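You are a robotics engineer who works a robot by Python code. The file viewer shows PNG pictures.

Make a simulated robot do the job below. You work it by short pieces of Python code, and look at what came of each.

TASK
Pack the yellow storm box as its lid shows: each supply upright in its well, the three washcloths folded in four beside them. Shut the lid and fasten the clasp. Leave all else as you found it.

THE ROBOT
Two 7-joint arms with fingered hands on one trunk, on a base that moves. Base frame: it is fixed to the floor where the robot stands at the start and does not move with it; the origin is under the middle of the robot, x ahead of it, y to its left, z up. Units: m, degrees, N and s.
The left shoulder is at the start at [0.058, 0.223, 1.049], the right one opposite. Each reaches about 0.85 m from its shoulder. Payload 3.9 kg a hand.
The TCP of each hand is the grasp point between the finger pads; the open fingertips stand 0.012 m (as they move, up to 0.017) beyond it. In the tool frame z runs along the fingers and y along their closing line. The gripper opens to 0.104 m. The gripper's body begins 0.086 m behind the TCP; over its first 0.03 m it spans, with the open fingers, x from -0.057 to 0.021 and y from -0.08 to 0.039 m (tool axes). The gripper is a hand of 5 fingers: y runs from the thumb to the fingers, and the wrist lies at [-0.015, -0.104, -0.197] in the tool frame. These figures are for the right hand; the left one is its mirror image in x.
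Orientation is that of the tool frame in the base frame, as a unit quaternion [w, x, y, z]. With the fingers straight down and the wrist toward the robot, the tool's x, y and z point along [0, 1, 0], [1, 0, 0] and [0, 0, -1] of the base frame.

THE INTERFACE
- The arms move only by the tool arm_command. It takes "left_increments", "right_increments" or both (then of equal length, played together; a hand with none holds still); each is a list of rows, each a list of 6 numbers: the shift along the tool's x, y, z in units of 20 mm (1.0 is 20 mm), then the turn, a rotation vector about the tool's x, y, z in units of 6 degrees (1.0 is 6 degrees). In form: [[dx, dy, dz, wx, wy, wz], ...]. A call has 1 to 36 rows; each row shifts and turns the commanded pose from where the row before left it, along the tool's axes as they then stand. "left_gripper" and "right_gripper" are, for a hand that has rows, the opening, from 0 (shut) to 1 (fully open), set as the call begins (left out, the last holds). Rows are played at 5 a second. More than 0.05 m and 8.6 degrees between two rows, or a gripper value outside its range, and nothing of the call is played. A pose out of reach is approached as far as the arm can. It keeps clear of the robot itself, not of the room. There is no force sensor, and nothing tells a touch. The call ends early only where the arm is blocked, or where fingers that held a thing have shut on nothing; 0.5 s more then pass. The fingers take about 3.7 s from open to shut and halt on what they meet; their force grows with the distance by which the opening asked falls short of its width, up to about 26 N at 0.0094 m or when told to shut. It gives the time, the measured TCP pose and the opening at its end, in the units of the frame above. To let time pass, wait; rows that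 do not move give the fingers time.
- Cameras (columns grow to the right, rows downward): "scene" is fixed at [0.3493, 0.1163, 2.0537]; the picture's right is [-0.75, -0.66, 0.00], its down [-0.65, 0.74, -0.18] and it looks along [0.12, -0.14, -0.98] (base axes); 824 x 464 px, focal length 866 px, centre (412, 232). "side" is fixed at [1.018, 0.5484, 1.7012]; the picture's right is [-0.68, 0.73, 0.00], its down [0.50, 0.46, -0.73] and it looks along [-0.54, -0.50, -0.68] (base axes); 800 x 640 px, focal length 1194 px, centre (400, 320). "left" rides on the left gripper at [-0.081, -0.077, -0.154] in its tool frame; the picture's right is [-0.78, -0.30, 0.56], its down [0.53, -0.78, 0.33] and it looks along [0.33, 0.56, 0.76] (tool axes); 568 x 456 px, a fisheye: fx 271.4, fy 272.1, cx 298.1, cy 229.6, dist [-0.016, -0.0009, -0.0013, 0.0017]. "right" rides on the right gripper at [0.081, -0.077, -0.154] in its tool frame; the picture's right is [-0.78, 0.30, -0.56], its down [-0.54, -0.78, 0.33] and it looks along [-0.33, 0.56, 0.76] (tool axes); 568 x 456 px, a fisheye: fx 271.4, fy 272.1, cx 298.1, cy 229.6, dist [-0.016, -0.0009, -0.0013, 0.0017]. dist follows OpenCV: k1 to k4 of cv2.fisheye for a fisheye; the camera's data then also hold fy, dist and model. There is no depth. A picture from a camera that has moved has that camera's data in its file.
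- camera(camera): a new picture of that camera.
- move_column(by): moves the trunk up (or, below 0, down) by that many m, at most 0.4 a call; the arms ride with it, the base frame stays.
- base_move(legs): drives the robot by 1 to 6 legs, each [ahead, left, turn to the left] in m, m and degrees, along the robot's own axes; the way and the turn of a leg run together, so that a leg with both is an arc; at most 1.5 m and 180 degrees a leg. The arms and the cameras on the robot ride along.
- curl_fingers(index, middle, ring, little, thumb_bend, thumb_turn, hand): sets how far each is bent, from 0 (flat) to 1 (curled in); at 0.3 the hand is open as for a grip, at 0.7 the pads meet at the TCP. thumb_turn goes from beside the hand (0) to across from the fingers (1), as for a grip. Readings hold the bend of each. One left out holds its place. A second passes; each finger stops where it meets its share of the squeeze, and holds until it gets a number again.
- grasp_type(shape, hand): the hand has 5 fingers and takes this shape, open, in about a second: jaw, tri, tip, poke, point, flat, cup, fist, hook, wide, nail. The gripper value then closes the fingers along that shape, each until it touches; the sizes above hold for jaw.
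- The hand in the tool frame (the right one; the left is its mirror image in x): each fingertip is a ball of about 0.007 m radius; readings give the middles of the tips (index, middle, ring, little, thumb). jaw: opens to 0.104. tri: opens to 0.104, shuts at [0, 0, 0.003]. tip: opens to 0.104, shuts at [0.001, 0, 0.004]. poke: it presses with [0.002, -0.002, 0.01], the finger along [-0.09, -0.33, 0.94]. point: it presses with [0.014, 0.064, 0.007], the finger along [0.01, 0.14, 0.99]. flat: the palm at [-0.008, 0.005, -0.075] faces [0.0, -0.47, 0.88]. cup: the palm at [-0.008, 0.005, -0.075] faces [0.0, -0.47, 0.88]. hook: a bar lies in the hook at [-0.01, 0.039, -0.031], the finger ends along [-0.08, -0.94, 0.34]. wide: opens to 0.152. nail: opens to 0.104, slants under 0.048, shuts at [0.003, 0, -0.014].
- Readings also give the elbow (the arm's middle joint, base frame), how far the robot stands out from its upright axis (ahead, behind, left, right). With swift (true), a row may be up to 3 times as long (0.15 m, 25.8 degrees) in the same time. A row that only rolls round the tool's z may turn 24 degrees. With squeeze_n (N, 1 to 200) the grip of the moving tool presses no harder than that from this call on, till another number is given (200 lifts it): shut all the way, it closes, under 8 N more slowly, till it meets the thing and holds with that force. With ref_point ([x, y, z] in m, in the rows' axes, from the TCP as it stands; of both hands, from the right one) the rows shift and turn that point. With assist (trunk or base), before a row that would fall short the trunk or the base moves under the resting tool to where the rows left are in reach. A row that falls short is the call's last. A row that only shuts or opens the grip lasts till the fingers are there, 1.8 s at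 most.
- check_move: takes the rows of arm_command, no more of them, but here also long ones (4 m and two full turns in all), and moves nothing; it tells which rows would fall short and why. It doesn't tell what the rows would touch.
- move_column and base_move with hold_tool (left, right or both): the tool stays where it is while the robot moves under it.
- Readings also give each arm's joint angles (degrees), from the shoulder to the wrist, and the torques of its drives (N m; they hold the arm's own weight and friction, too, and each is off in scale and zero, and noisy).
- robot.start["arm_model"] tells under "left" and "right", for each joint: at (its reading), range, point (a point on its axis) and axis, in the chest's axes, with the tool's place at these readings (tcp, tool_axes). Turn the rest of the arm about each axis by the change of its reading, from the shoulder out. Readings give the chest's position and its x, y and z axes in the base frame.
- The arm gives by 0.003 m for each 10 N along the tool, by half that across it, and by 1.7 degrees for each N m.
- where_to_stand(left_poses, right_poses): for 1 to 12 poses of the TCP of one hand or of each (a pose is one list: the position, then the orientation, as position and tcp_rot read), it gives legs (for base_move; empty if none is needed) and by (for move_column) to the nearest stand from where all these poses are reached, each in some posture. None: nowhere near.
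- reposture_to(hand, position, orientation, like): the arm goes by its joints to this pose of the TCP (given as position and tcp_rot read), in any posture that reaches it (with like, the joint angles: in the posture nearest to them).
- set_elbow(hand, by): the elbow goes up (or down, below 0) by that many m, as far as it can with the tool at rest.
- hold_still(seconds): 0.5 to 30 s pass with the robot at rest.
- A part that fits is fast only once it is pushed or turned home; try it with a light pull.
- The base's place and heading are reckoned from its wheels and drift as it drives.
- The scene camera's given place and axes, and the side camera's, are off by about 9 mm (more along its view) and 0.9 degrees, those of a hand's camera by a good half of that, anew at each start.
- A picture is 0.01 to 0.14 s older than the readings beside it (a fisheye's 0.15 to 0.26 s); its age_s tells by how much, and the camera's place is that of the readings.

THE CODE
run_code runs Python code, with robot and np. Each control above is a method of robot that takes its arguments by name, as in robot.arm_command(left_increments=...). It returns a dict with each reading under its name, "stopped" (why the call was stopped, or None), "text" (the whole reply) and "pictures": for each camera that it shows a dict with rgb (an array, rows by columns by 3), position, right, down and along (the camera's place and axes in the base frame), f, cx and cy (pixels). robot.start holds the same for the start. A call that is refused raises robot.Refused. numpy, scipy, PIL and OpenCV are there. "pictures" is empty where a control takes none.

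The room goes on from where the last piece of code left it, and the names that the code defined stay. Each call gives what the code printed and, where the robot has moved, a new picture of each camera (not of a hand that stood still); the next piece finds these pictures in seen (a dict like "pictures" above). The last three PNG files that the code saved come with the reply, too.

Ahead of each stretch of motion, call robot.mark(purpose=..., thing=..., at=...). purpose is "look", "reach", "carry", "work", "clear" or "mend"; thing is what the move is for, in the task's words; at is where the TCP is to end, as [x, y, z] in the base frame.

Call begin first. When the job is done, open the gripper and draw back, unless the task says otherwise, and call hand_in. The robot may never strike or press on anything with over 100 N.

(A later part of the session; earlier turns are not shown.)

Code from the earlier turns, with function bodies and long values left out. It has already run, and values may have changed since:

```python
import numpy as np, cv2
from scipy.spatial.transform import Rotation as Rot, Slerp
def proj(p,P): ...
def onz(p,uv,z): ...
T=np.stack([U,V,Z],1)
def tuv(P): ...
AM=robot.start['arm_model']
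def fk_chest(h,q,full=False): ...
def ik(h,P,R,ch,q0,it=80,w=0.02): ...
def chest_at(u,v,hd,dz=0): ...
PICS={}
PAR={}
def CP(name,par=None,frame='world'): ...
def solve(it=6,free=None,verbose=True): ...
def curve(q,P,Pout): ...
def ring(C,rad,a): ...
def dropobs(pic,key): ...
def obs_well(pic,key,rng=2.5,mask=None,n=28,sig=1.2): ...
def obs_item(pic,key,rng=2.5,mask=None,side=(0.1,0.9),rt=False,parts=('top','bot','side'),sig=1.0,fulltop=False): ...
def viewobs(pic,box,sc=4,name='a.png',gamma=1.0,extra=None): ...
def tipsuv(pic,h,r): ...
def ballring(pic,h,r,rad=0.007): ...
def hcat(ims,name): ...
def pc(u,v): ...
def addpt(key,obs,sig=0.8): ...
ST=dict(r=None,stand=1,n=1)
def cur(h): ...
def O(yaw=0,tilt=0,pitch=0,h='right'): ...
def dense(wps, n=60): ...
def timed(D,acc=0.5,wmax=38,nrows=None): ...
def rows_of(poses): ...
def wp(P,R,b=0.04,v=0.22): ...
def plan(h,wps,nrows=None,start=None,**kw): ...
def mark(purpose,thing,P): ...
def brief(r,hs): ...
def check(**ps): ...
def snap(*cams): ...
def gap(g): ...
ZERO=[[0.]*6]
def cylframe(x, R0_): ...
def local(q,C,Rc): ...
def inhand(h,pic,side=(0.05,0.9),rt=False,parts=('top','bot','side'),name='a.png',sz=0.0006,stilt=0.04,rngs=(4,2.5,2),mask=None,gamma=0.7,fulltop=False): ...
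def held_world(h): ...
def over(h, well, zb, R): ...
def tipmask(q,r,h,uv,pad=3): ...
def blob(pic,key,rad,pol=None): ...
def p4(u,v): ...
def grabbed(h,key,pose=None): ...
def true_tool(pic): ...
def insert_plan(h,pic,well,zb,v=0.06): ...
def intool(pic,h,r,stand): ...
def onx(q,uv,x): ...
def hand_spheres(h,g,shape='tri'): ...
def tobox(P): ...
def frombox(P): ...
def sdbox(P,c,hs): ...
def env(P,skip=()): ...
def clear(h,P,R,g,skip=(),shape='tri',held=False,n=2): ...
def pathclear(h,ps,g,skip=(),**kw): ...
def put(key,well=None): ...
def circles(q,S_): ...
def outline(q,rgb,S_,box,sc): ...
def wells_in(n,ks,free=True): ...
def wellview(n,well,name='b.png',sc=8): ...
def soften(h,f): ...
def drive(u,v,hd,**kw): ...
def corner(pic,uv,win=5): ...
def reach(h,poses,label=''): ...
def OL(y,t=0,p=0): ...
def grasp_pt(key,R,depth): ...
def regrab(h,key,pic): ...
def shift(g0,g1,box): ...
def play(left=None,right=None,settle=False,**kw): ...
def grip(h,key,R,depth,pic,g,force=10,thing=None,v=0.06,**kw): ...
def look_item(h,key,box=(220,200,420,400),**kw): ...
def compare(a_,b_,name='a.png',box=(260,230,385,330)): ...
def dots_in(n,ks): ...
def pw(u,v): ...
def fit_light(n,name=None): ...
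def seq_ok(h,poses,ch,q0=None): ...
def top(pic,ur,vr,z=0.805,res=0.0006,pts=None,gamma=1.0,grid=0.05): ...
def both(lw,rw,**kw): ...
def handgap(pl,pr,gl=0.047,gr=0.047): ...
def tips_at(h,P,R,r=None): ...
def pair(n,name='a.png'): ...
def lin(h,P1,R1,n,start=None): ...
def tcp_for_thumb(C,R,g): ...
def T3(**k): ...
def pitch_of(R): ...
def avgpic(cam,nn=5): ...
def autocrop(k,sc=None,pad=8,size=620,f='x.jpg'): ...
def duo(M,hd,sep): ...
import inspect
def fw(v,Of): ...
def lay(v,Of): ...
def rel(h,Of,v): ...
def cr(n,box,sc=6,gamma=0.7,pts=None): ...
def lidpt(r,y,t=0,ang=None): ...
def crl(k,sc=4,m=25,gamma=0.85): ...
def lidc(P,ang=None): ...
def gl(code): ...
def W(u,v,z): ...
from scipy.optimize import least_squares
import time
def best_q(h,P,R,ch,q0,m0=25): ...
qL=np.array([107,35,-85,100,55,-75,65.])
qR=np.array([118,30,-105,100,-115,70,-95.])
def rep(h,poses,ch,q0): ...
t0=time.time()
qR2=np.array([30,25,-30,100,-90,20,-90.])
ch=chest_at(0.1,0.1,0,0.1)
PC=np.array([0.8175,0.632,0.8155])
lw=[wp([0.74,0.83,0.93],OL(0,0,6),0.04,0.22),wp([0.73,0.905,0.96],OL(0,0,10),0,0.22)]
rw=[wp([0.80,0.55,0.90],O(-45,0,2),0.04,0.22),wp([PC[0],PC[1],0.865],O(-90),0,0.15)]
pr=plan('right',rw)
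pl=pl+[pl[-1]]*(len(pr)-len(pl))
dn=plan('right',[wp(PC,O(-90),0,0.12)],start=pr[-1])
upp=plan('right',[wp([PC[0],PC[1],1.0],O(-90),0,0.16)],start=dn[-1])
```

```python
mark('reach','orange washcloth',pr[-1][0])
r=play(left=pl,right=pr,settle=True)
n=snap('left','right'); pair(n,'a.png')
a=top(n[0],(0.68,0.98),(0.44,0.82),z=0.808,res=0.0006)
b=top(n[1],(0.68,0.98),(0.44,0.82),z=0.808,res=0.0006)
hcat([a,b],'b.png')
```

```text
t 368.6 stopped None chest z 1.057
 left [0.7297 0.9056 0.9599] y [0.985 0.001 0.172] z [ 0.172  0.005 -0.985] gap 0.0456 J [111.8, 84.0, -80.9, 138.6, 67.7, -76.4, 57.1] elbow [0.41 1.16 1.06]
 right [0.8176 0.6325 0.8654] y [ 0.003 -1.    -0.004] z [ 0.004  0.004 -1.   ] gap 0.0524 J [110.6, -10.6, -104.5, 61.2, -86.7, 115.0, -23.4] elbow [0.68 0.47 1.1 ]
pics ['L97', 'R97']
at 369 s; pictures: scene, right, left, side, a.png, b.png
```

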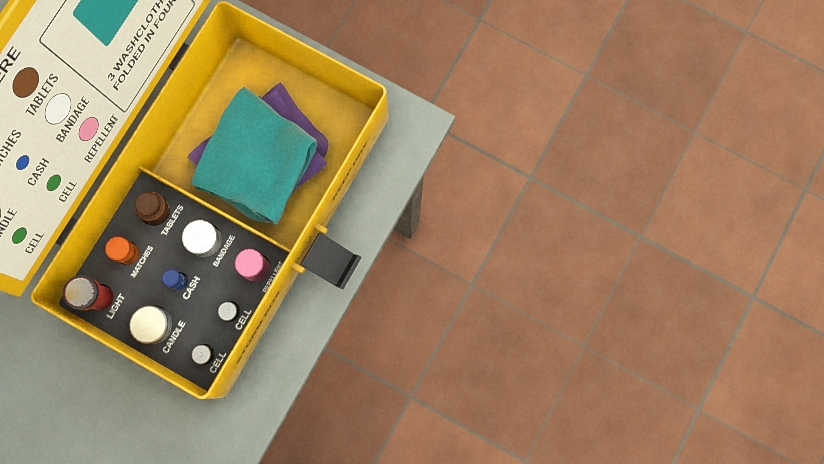

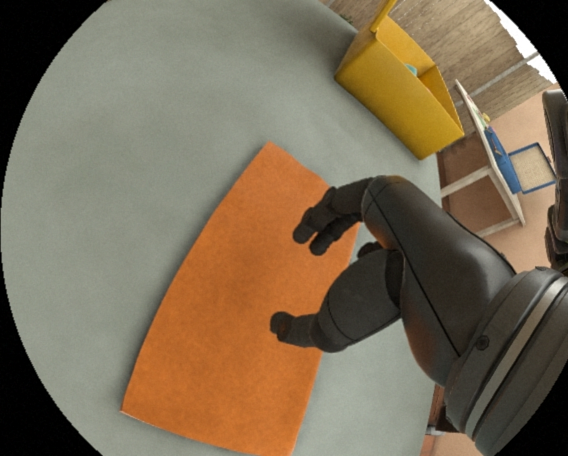

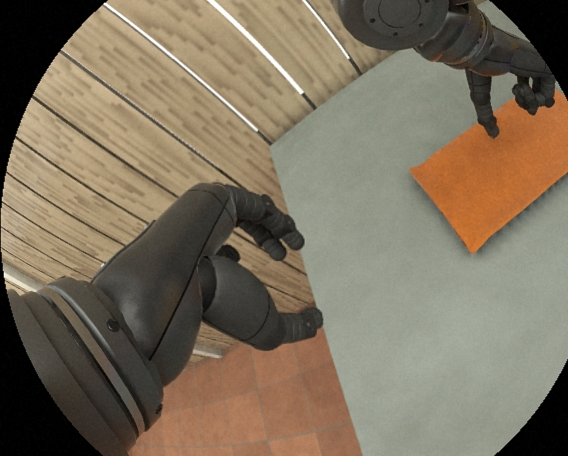

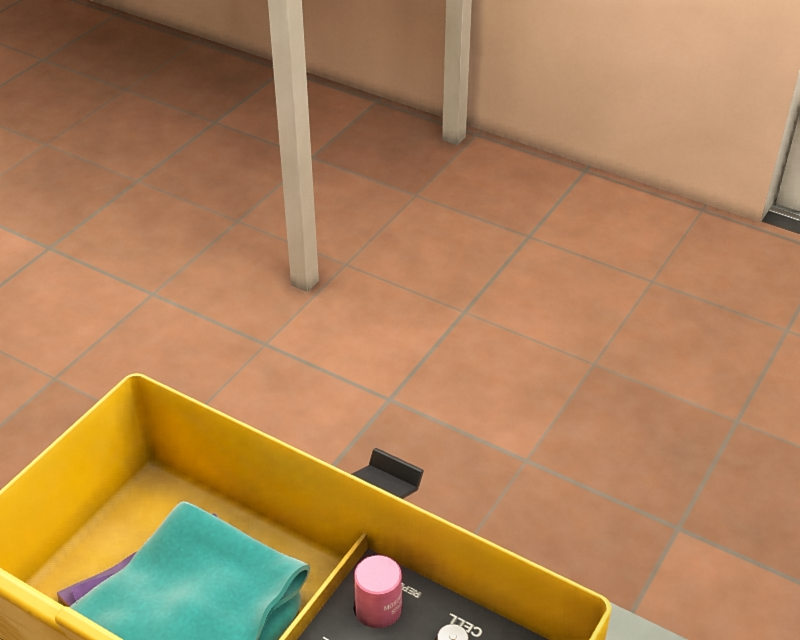

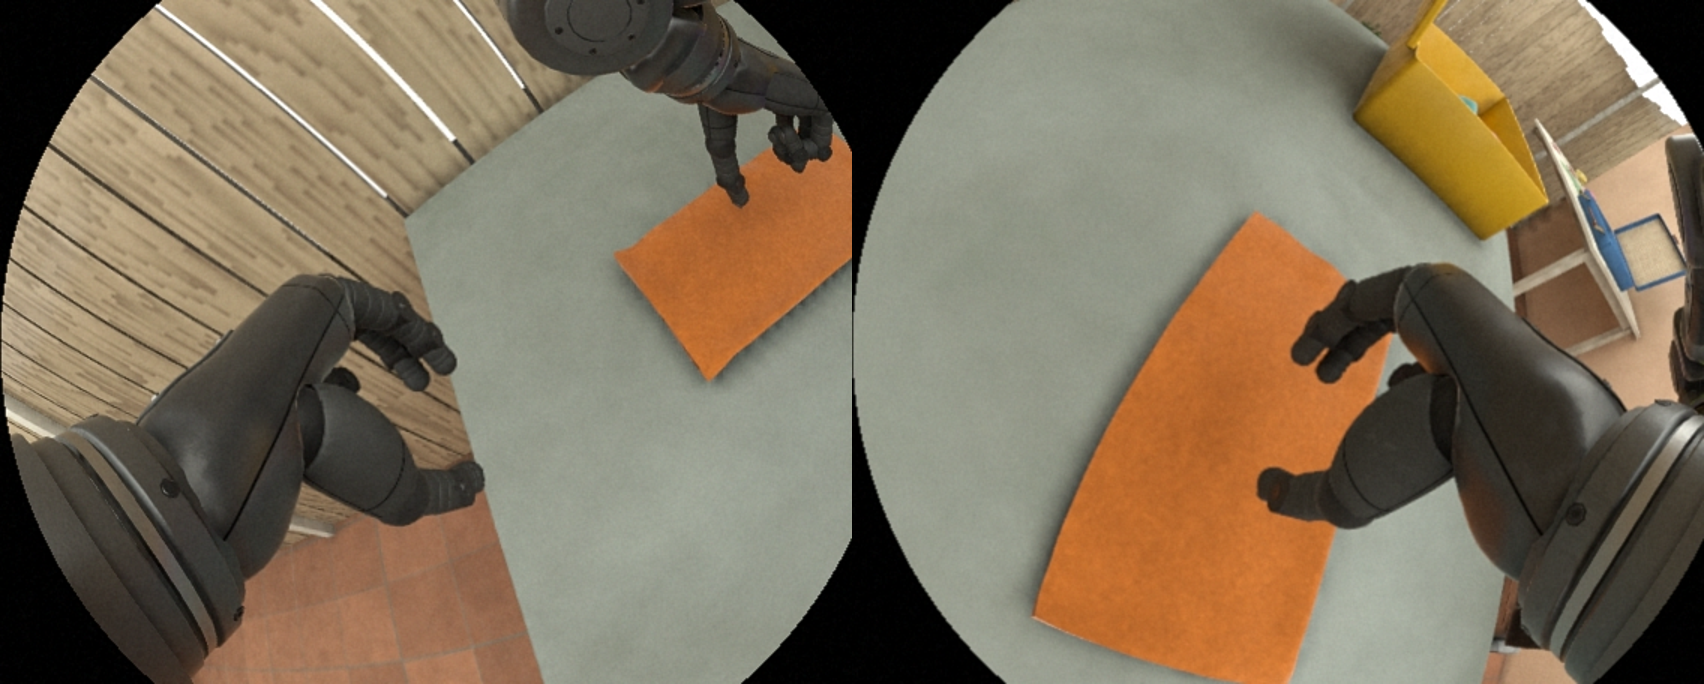

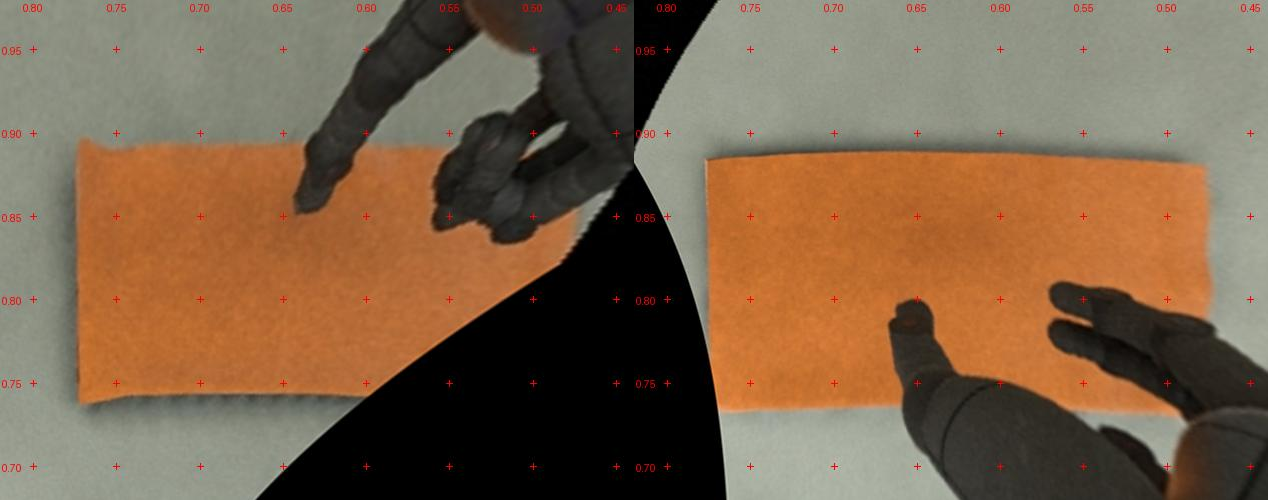

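```python
PC=np.array([0.816,0.631,0.8155])
dn=plan('right',[wp(PC,O(-90),0,0.12)])
mark('reach','orange washcloth',PC)
r=play(right=dn)
r=play(right=ZERO,right_gripper=0,settle=True)
n=snap('left','right'); pair(n,'a.png')
a=top(n[0],(0.68,0.98),(0.44,0.82),z=0.808,res=0.0006)
b=top(n[1],(0.68,0.98),(0.44,0.82),z=0.808,res=0.0006)
hcat([a,b],'b.png')
```

```text
t 370.4 stopped None chest z 1.056
 right [0.8156 0.6307 0.8164] y [-0.005 -1.     0.004] z [-0.004 -0.004 -1.   ] gap 0.0524 J [103.6, -10.5, -103.5, 60.8, -92.7, 114.4, -21.7] elbow [0.68 0.47 1.06]
t 373.6 stopped None chest z 1.056
 right [0.8153 0.6313 0.8164] y [-0.005 -1.     0.004] z [-0.004 -0.004 -1.   ] gap 0.0014 J [103.6, -10.6, -103.5, 60.6, -92.7, 114.4, -21.8] elbow [0.68 0.47 1.06]
pics ['L98', 'R98']
at 374 s; pictures: scene, right, side, a.png, b.png
```

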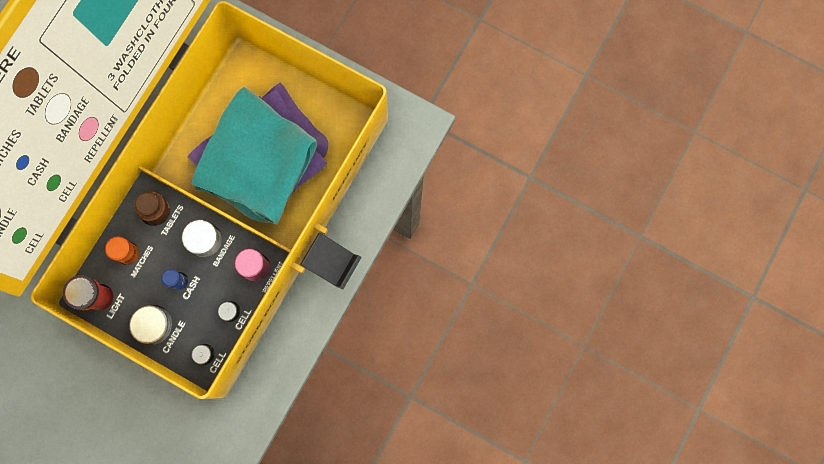

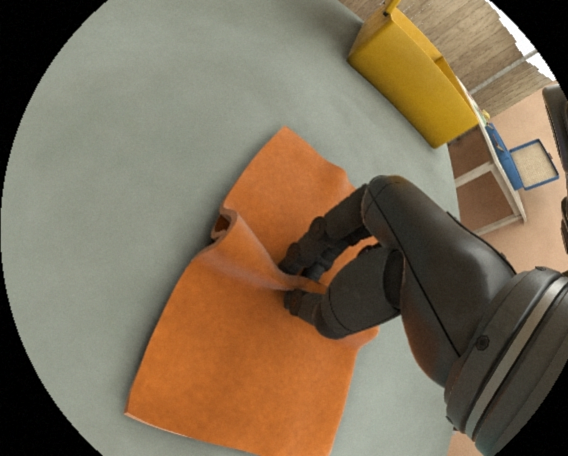

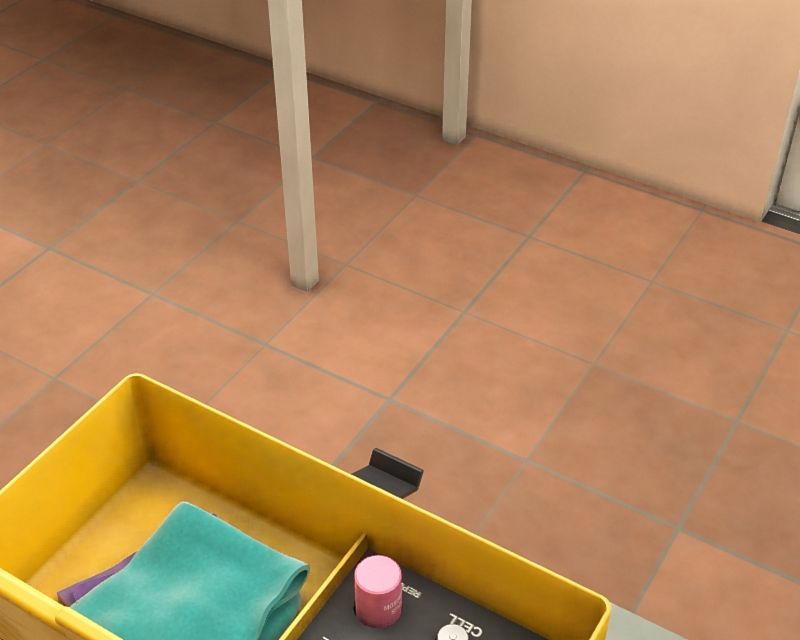

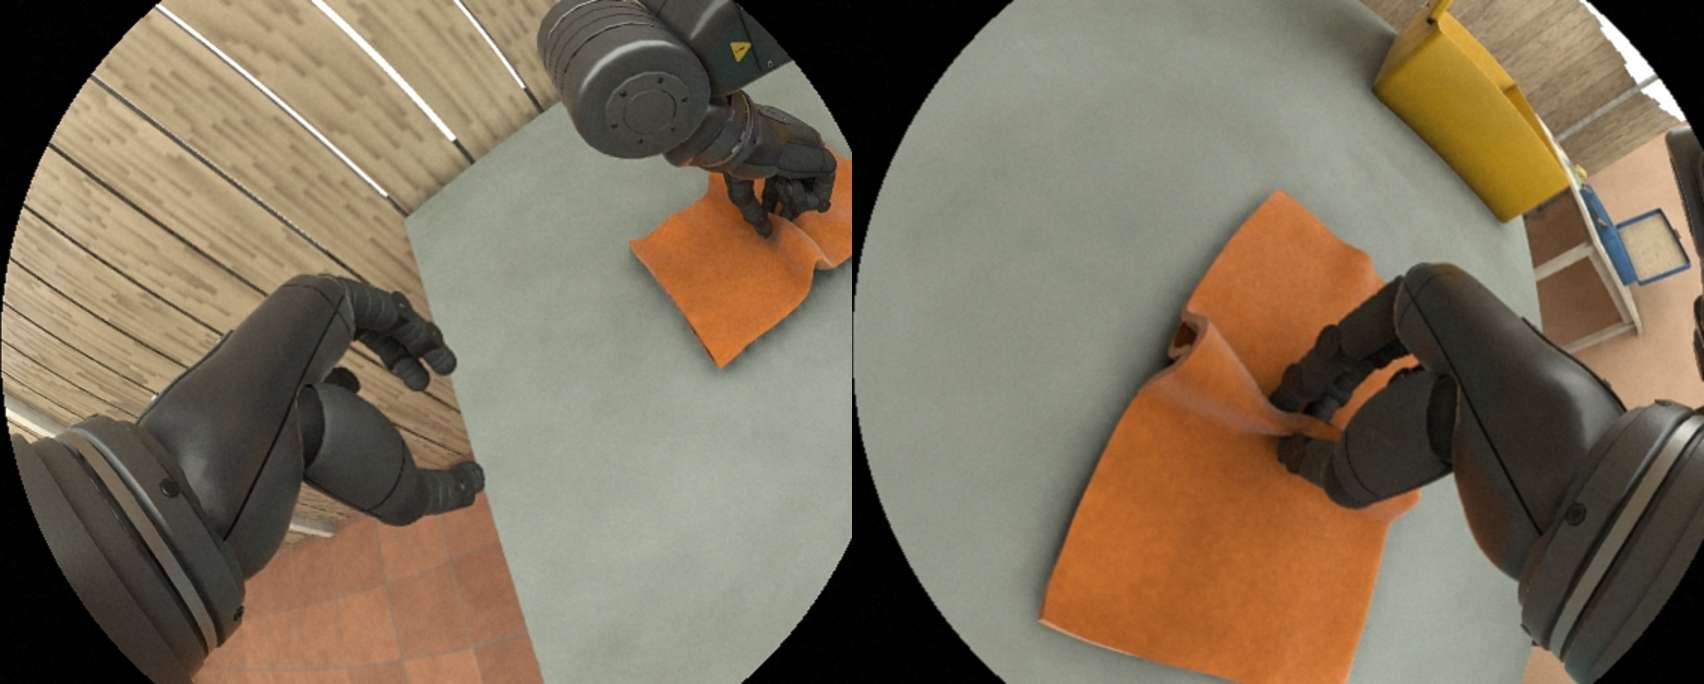

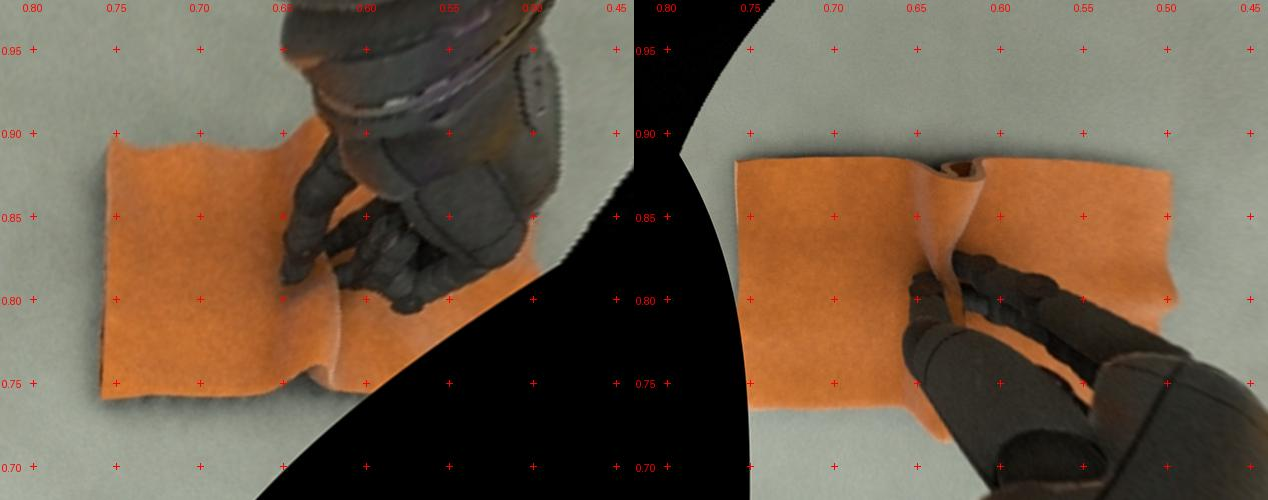

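```python
upp=plan('right',[wp([PC[0],PC[1]-0.005,0.95],O(-90),0.04,0.15),wp([0.825,0.575,1.0],O(-90),0,0.15)])
t=check(right=upp)
assert 'fall short' not in t
mark('carry','orange washcloth',[0.825,0.575,1.13])
r=play(right=upp)
r=robot.move_column(by=0.13); ST['r']=r; brief(r,['left','right']); print(r['stopped'],r['chest position'],r['chest axes'],r['trunk travel left (down, up)'])
n=snap('left','right'); pair(n,'a.png')
```

```text
check: every row is in reach
right fingertips at the last pose, as now bent (base frame): [[0.71, 0.729, 0.995], [0.692, 0.724, 0.996], [0.674, 0.731, 1.059], [0.663, 0.729, 1.065], [0.694, 0.743, 0.997]]
t 376.4 stopped None chest z 1.057
 right [0.8255 0.5731 0.9984] y [ 0.005 -1.     0.   ] z [ 0.002 -0.    -1.   ] gap 0.0000 J [132.0, -4.0, -113.7, 64.7, -70.0, 114.9, -34.4] elbow [0.64 0.43 1.21]
t 378.8 stopped None chest z 1.191
 left [0.7305 0.9065 1.0891] y [0.985 0.    0.175] z [ 0.175  0.007 -0.985] gap 0.0456 J [69.2, 75.8, -47.9, 131.9, 61.5, -80.3, 52.5] elbow [0.41 1.15 1.16]
 right [0.8259 0.5732 1.1274] y [ 0.005 -1.    -0.001] z [ 0.006  0.001 -1.   ] gap 0.0000 J [119.4, -7.9, -115.5, 52.1, -75.0, 114.5, -42.7] elbow [0.61 0.45 1.33]
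None [0.16, 0.6591, 1.1912] [[0.9812, 0.1905, -0.0309], [-0.1906, 0.9817, -0.0018], [0.03, 0.0077, 0.9995]] [-0.303, 0.089]
pics ['L99', 'R99']
at 379 s; pictures: scene, right, left, side, a.png
```

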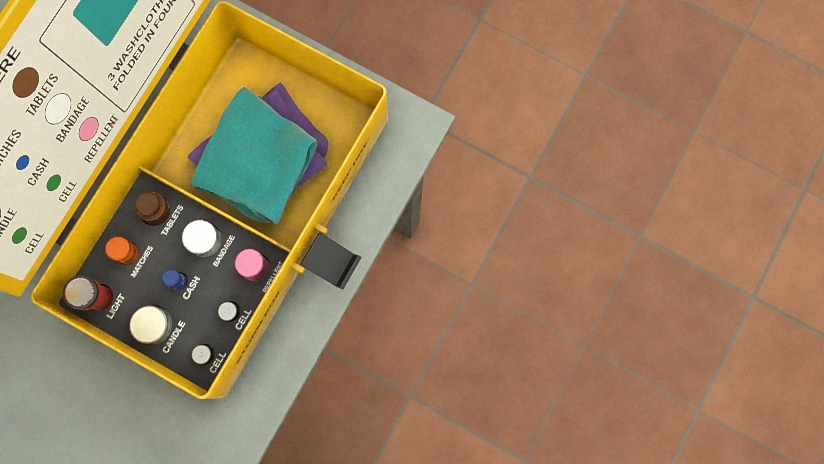

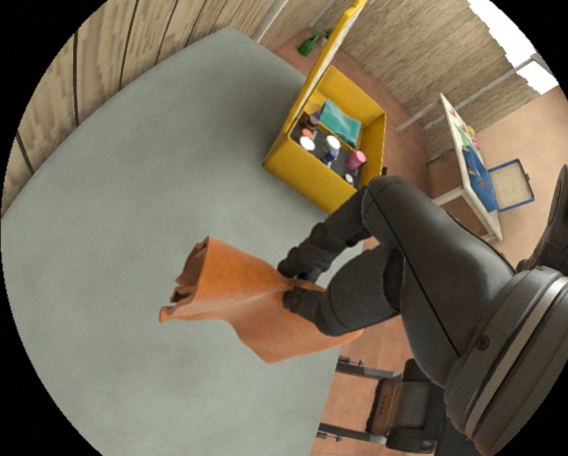

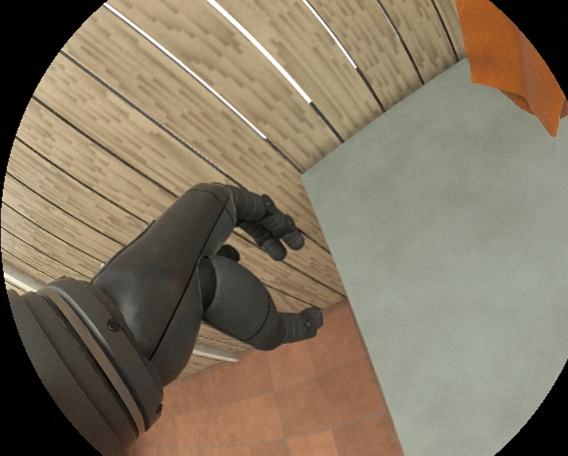

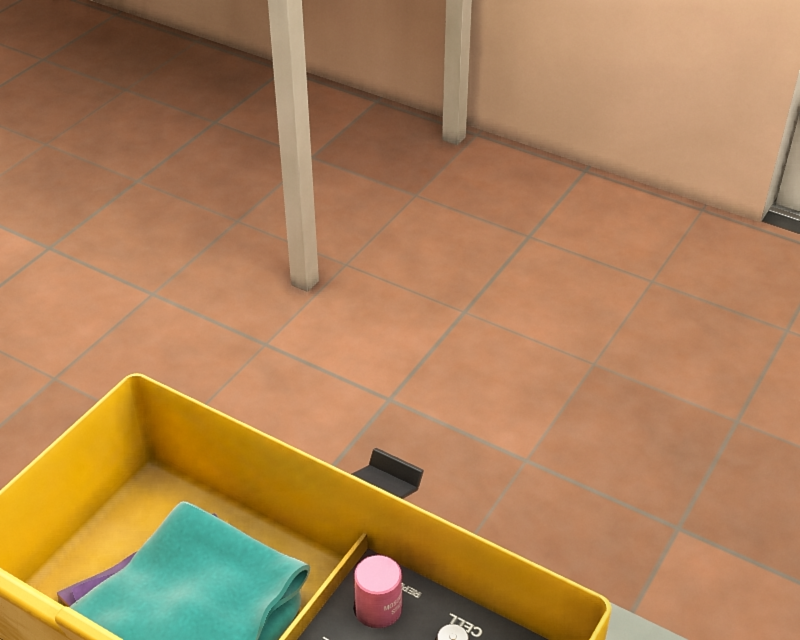

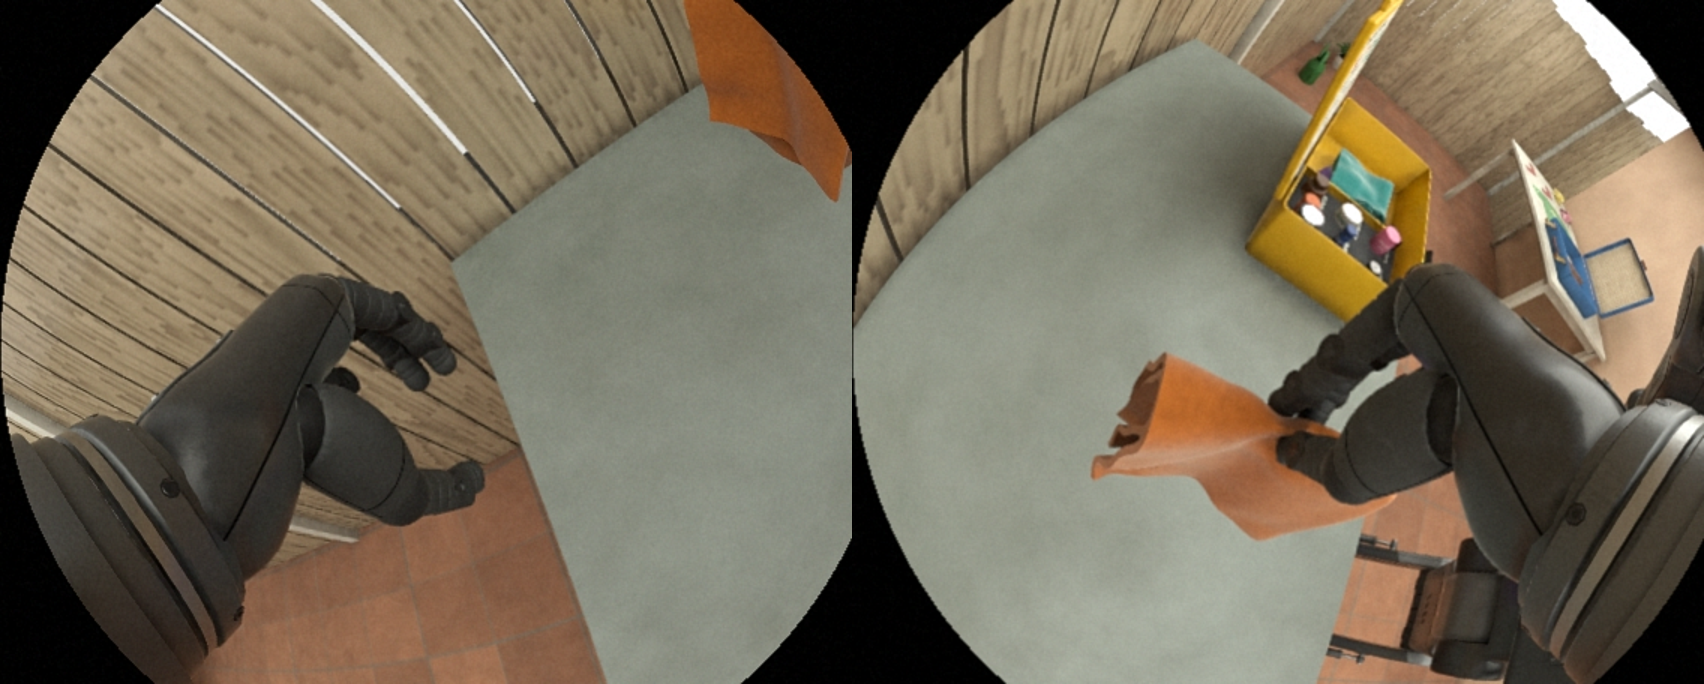

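```python
x_,y_,h_=ST['r']['robot x, y, heading']
for ub,vb in [(0.155,0.07),(0.17,0.08)]:
    D=np.array([0.302-ub,0.606-vb,0])
    print('stand',ub,vb)
    t=reach('right',[(np.array(P)+D,R) for P,R in [([0.715,-0.045,1.10],O(-90)),([0.715,-0.05,1.02],O(-90)),([0.715,-0.2,0.885],O(-90,0,3)),([0.715,-0.07,0.875],O(-90)),([0.70,-0.2,1.02],O(-60)),([0.6,-0.36,1.05],O(0,0,10)),([0.70,-0.17,0.95],O(10,0,10))]],'right')
    t=reach('left',[(np.array(P)+D,R) for P,R in [([0.75,0.2,1.25],OL(0,0,30)),([0.91,0.085,1.25],OL(0,0,35)),([0.92,0.085,1.195],OL(0,0,35)),([0.70,0.085,1.17],OL(-10,0,45)),([0.585,0.085,0.93],OL(-25,0,52)),([0.54,0.085,0.93],OL(-25,0,52)),([0.52,-0.045,0.885],OL(-25,0,55)),([0.555,-0.045,0.89],OL(-25,0,55)),([0.60,-0.05,0.965],OL(-25,0,35))]],'left')
```

```text
stand 0.155 0.07
right -> every row is in reach
left -> left hand would fall short: row 2, 3, 4, 5, 6, 7, 8, 9 (row 2: the arm would meet the other arm; short by 0.188 m and 5.0 degrees; another posture of the arm reaches the last pose; with assist the robot looks for a place from which the rows are in reach)
stand 0.17 0.08
right -> every row is in reach
left -> left hand would fall short: row 1, 2, 3, 4, 5, 6, 7, 8, 9 (row 1: the arm would meet the other arm; short by 0.016 m and 1.0 degrees; another posture of the arm reaches the last pose; with assist the robot looks for a place from which the rows are in reach)
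at 382 s; pictures: scene, side
```

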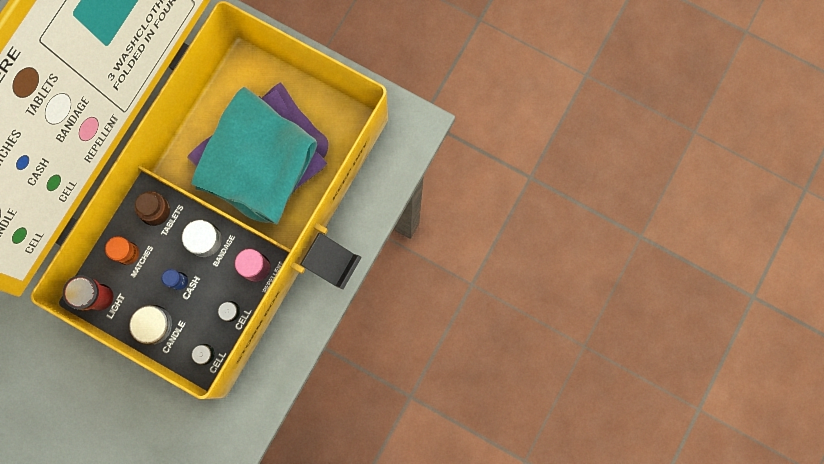

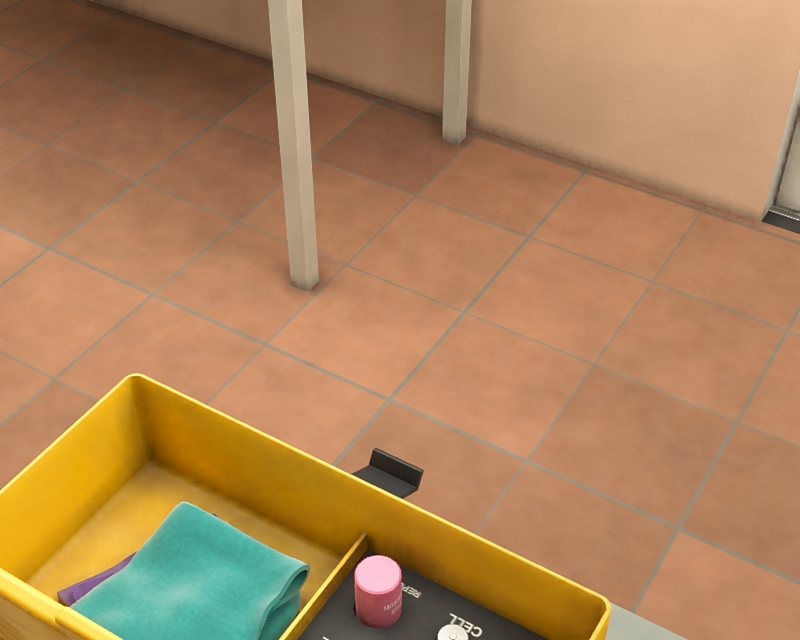

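```python
def reach2(lp,rp,label=''):
    n_=max(len(lp),len(rp))
    L=[cur('left')]+[(np.array(P,float),R) for P,R in lp]; Rr=[cur('right')]+[(np.array(P,float),R) for P,R in rp]
    L+= [L[-1]]*(n_+1-len(L)); Rr+=[Rr[-1]]*(n_+1-len(Rr))
    try: t=robot.check_move(left_increments=rows_of(L),right_increments=rows_of(Rr))['text']
    except robot.Refused as e: t='REFUSED '+str(e)
    print(label,'->',t.split('left fingertips')[0].strip()[:700]); return t
for ub,vb in [(0.155,0.07),(0.17,0.08)]:
    D=np.array([0.302-ub,0.606-vb,0])
    Lp=[cur('left')]*2+[(np.array(P)+D,R) for P,R in [([0.75,0.2,1.25],OL(0,0,30)),([0.91,0.085,1.25],OL(0,0,35)),([0.92,0.085,1.195],OL(0,0,35)),([0.70,0.085,1.17],OL(-10,0,45)),([0.585,0.085,0.93],OL(-25,0,52)),([0.54,0.085,0.93],OL(-25,0,52)),([0.52,-0.045,0.885],OL(-25,0,55)),([0.555,-0.045,0.89],OL(-25,0,55)),([0.60,-0.05,0.965],OL(-25,0,35))]]
    Rp=[(np.array(P)+D,R) for P,R in [([0.70,-0.2,1.02],O(-60))]+[([0.6,-0.36,1.05],O(0,0,10))]*6+[([0.72,-0.19,0.95],O(10,0,10))]]
    t=reach2(Lp,Rp,str((ub,vb)))
```

```text
(0.155, 0.07) -> every row is in reach
(0.17, 0.08) -> every row is in reach
at 383 s; pictures: scene, side
```

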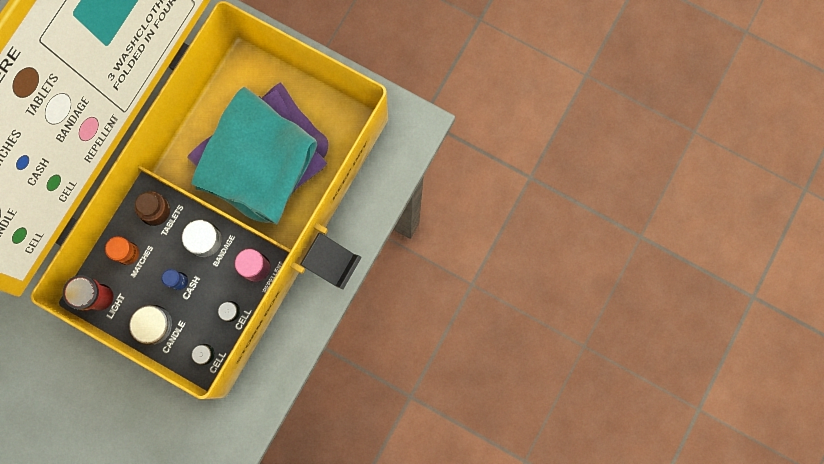

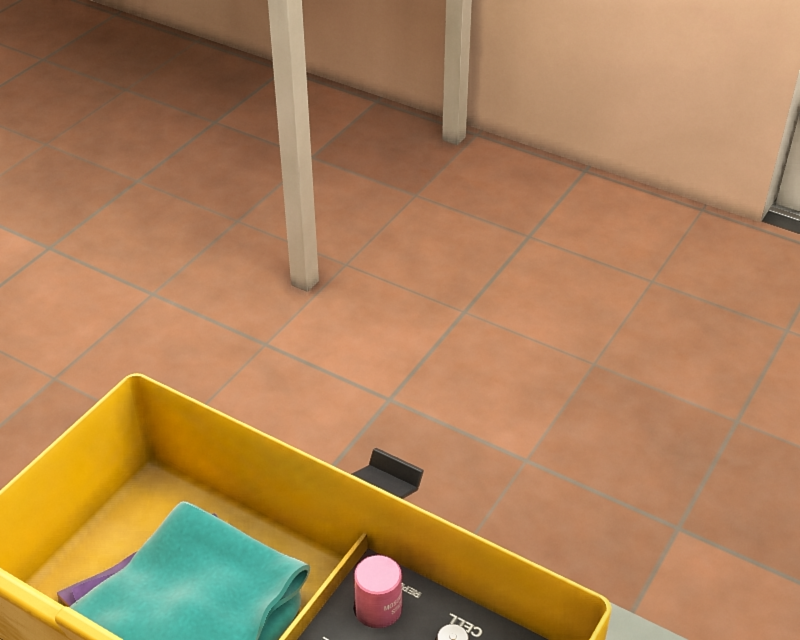

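```python
mark('carry','orange washcloth',[0.684,0.042,1.127])
r=drive(0.16,0.075,0)
print(r['stopped'])
n=snap('left','right','scene','side'); pair(n[:2],'a.png')
```

```text
leg [-0.145 -0.531  0.081]
base uv [0.1546 0.0732] hd 0.0
t 386.1 stopped None chest z 1.191
 left [0.5794 0.3636 1.0904] y [0.984 0.003 0.176] z [ 0.176  0.006 -0.984] gap 0.0456 J [69.2, 76.0, -47.8, 131.8, 61.8, -80.1, 52.5] elbow [0.26 0.61 1.16]
 right [0.675  0.031  1.1286] y [ 0.007 -1.    -0.008] z [ 0.001  0.008 -1.   ] gap 0.0000 J [119.3, -8.2, -115.4, 51.4, -74.8, 114.9, -43.1] elbow [ 0.46 -0.09  1.33]
None
pics ['L100', 'R100', 'sc100', 'sd100']
at 387 s; pictures: scene, right, left, side, a.png
```

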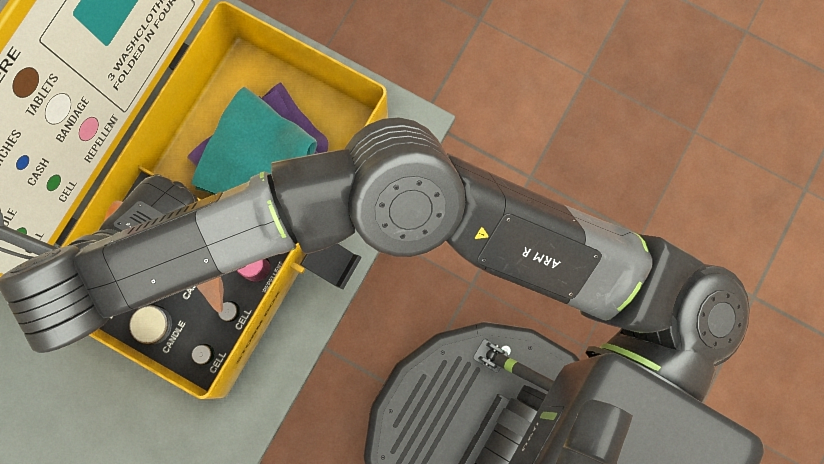

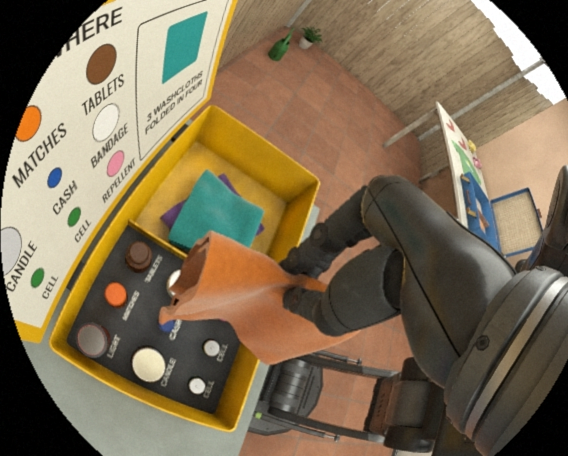

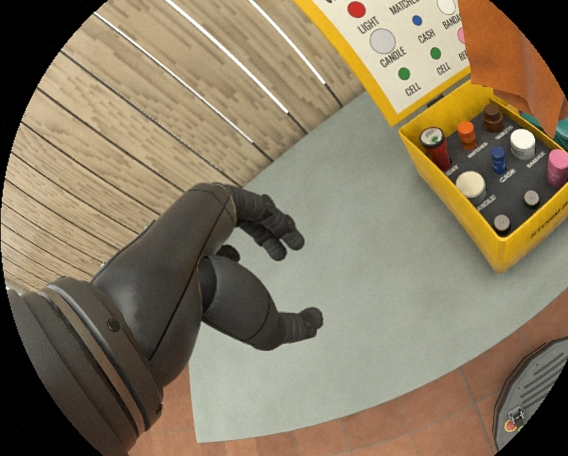

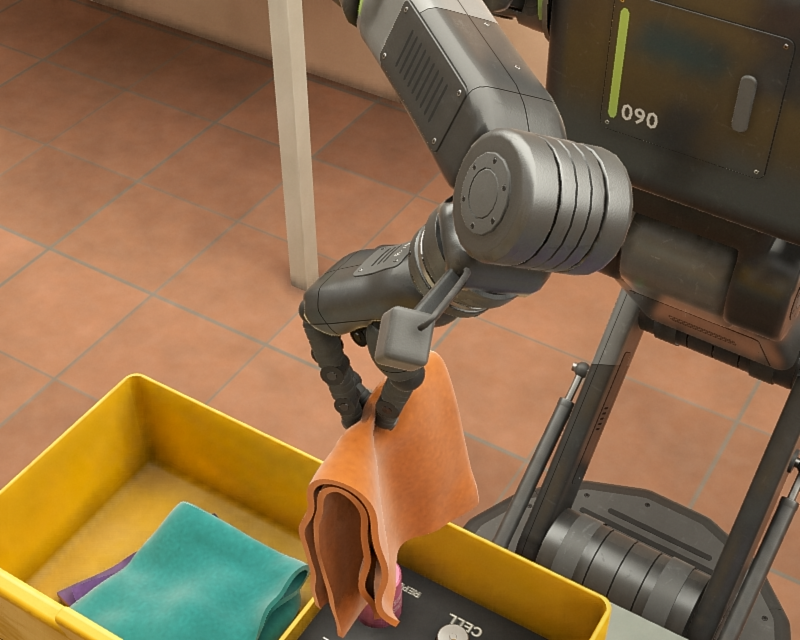

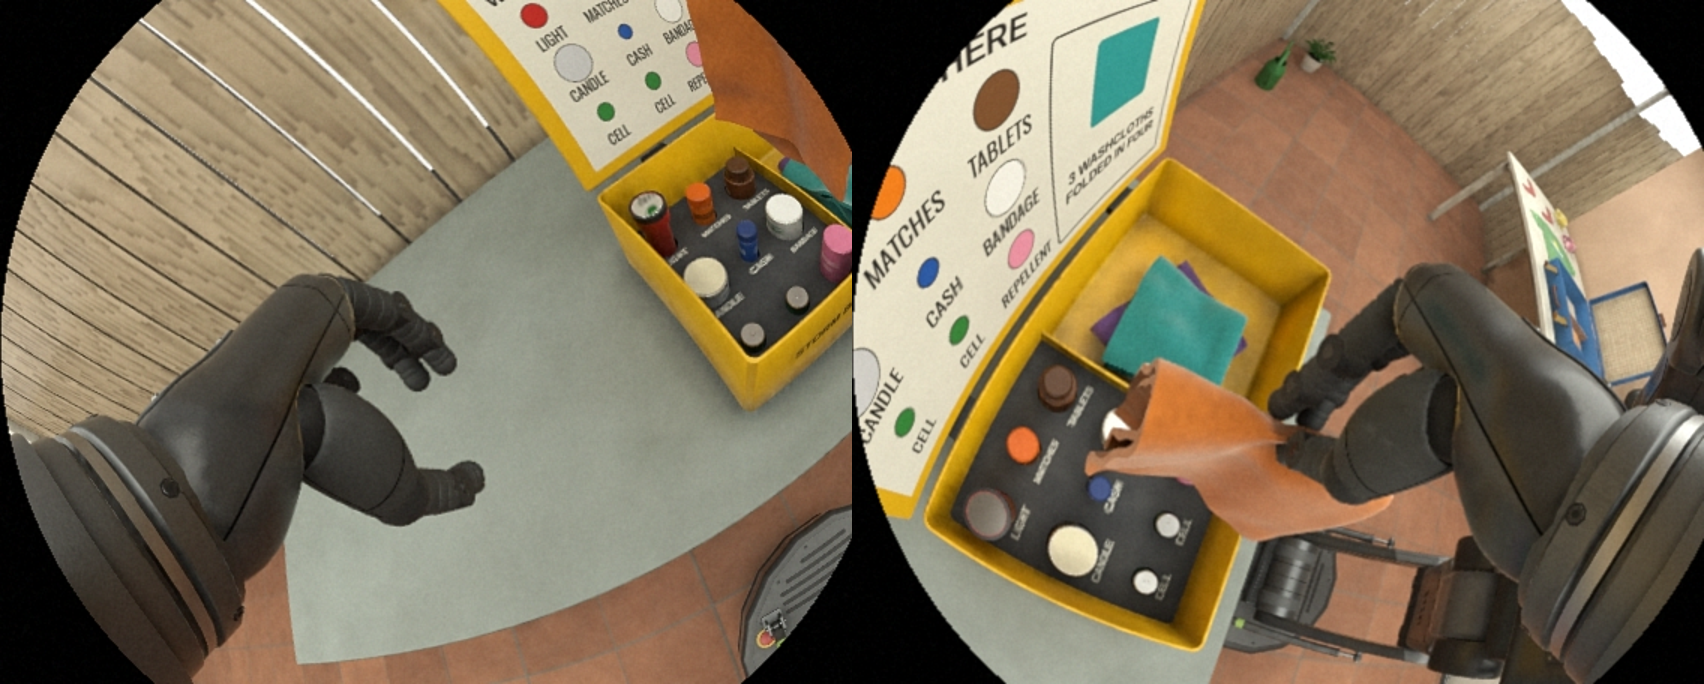

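```python
print([k for k in PAR if not k.startswith(('pic_','w_','i_'))])
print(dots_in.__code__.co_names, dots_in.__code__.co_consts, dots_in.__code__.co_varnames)
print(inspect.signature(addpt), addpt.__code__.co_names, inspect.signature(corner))
LM=[k for k in PAR if len(PAR[k])==3 and not k.startswith(('pic_','w_','i_','stand','pur','teal','tab'))]
for nme in ['L100','R100']:
    print(nme,{k:np.round(np.ravel(proj(CP(nme),PAR[k])),1).tolist() for k in LM})
```

```text
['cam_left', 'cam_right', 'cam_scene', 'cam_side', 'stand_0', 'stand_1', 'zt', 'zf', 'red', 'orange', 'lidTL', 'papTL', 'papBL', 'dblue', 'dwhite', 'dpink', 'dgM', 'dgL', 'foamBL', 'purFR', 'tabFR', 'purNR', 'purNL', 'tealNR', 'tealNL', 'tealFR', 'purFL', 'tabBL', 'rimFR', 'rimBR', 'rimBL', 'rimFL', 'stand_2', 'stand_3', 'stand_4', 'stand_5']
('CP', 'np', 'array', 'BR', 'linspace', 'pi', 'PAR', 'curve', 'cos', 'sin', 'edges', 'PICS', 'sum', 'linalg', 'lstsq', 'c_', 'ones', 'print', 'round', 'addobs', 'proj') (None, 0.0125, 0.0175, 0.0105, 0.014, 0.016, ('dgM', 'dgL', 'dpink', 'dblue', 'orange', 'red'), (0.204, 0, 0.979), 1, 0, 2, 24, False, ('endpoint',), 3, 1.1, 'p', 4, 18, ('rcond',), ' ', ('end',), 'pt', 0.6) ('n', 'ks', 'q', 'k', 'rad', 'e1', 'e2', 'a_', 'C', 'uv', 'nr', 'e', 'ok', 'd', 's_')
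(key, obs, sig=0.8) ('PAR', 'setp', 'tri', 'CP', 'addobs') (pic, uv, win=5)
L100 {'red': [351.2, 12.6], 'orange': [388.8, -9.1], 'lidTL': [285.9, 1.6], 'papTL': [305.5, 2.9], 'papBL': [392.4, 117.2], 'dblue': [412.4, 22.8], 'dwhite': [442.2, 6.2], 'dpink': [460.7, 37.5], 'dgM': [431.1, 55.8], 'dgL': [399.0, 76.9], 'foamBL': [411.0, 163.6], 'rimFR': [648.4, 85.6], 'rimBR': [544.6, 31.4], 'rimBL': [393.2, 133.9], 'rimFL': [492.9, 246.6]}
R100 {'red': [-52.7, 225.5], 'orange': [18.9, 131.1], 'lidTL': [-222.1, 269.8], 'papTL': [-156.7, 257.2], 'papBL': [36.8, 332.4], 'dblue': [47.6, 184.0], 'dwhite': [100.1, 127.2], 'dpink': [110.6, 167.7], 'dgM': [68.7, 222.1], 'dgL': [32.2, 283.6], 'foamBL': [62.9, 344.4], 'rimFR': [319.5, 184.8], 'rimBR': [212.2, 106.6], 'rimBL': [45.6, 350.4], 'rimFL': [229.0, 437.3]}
at 387 s; pictures: none, as the robot has not moved
```

```python
from scipy import ndimage as ndi
def dotc(nme,k):
    im=PICS[nme]['p']['rgb'].astype(float); uv=np.ravel(proj(CP(nme),PAR[k]))
    x0,y0=int(uv[0])-22,int(uv[1])-22; x0=max(0,x0); y0=max(0,y0)
    sub=im[y0:y0+45,x0:x0+45]
    sat=(sub.max(2)-sub.min(2))/np.maximum(sub.max(2),1)
    m=sat>0.3; lab,nn=ndi.label(m)
    best=None
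    for i in range(1,nn+1):
        yy,xx=np.nonzero(lab==i)
        if len(xx)<25: continue
        c=np.array([xx.mean()+x0,yy.mean()+y0]); dd=np.linalg.norm(c-uv)
        if best is None or dd<best[0]: best=(dd,c,len(xx))
    return best[1]
OB=[('L100',k,dotc('L100',k)) for k in ['dblue','dgM','dgL']]+[('R100',k,dotc('R100',k)) for k in ['dblue','dgM','dgL','dpink']]
d0=PAR['stand_5'].copy()
def rs(d):
    PAR['stand_5'][:]=d
    return np.r_[np.concatenate([np.ravel(proj(CP(a),PAR[k]))-uv for a,k,uv in OB]),(d-d0)/[.01,.01,.01]*0.5]
s=least_squares(rs,d0,diff_step=None,x_scale=0.001); print(d0,s.x,np.round(rs(s.x),1))
for nme in ['L100','R100']:
    print(nme,{k:np.round(np.ravel(proj(CP(nme),PAR[k])),1).tolist() for k in ['rimFR','rimBR','rimBL','rimFL']})
print(cur('right')[0],cur('left')[0])
pp=lambda nme:[PAR[k] for k in ['rimFR','rimBR','rimBL','rimFL','dblue','dgM','dgL','dpink','papBL']]
hcat([cr('L100',(380,0,568,270),3,1.0,pts=[np.ravel(proj(CP('L100'),P)) for P in pp(0)]),cr('R100',(20,90,340,450),2,1.0,pts=[np.ravel(proj(CP('R100'),P)) for P in pp(0)])],'a.png')
```

```text
[-0.0016 -0.0092 -0.0032] [ 0.0018 -0.0032 -0.0141] [-1.8  1.3 -1.7  1.2 -1.8  1.8  1.  -0.5  0.8 -0.5  0.7 -0.3  1.  -0.6  0.2  0.3 -0.5]
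L100 {'rimFR': [648.4, 83.3], 'rimBR': [544.6, 30.5], 'rimBL': [396.0, 133.0], 'rimFL': [499.0, 244.4]}
R100 {'rimFR': [319.4, 181.5], 'rimBR': [212.4, 104.6], 'rimBL': [48.5, 348.3], 'rimFL': [232.3, 433.1]}
[0.6756 0.0378 1.1286] [0.5836 0.3714 1.0904]
at 387 s; pictures: a.png
```

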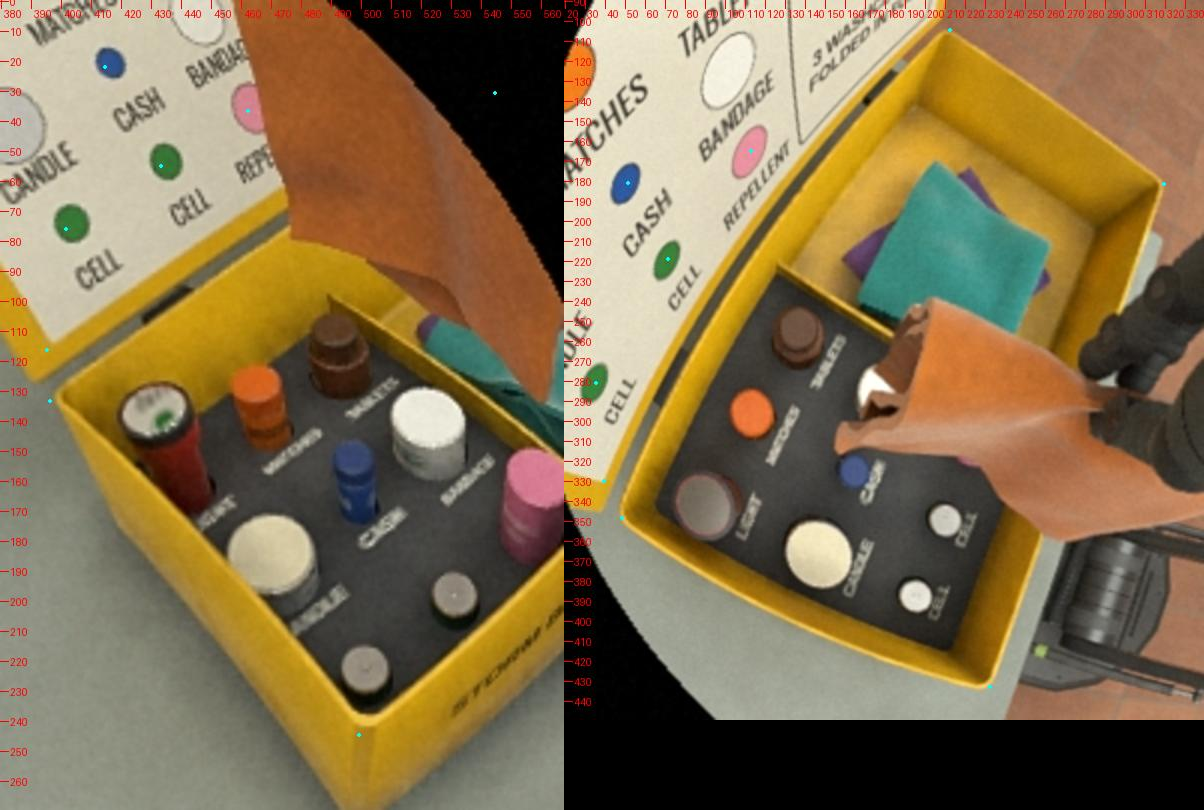

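```python
hcat([cr('sd100',(280,330,500,640),3,1.0),cr('R100',(140,210,380,380),3,0.9)],'a.png')
hcat([top('sc85',(0.57,0.88),(-0.29,0.03),z=0.85,res=0.0005),top('R100',(0.57,0.88),(-0.29,0.03),z=0.85,res=0.0005)],'b.png')
```

```text
at 387 s; pictures: a.png, b.png
```

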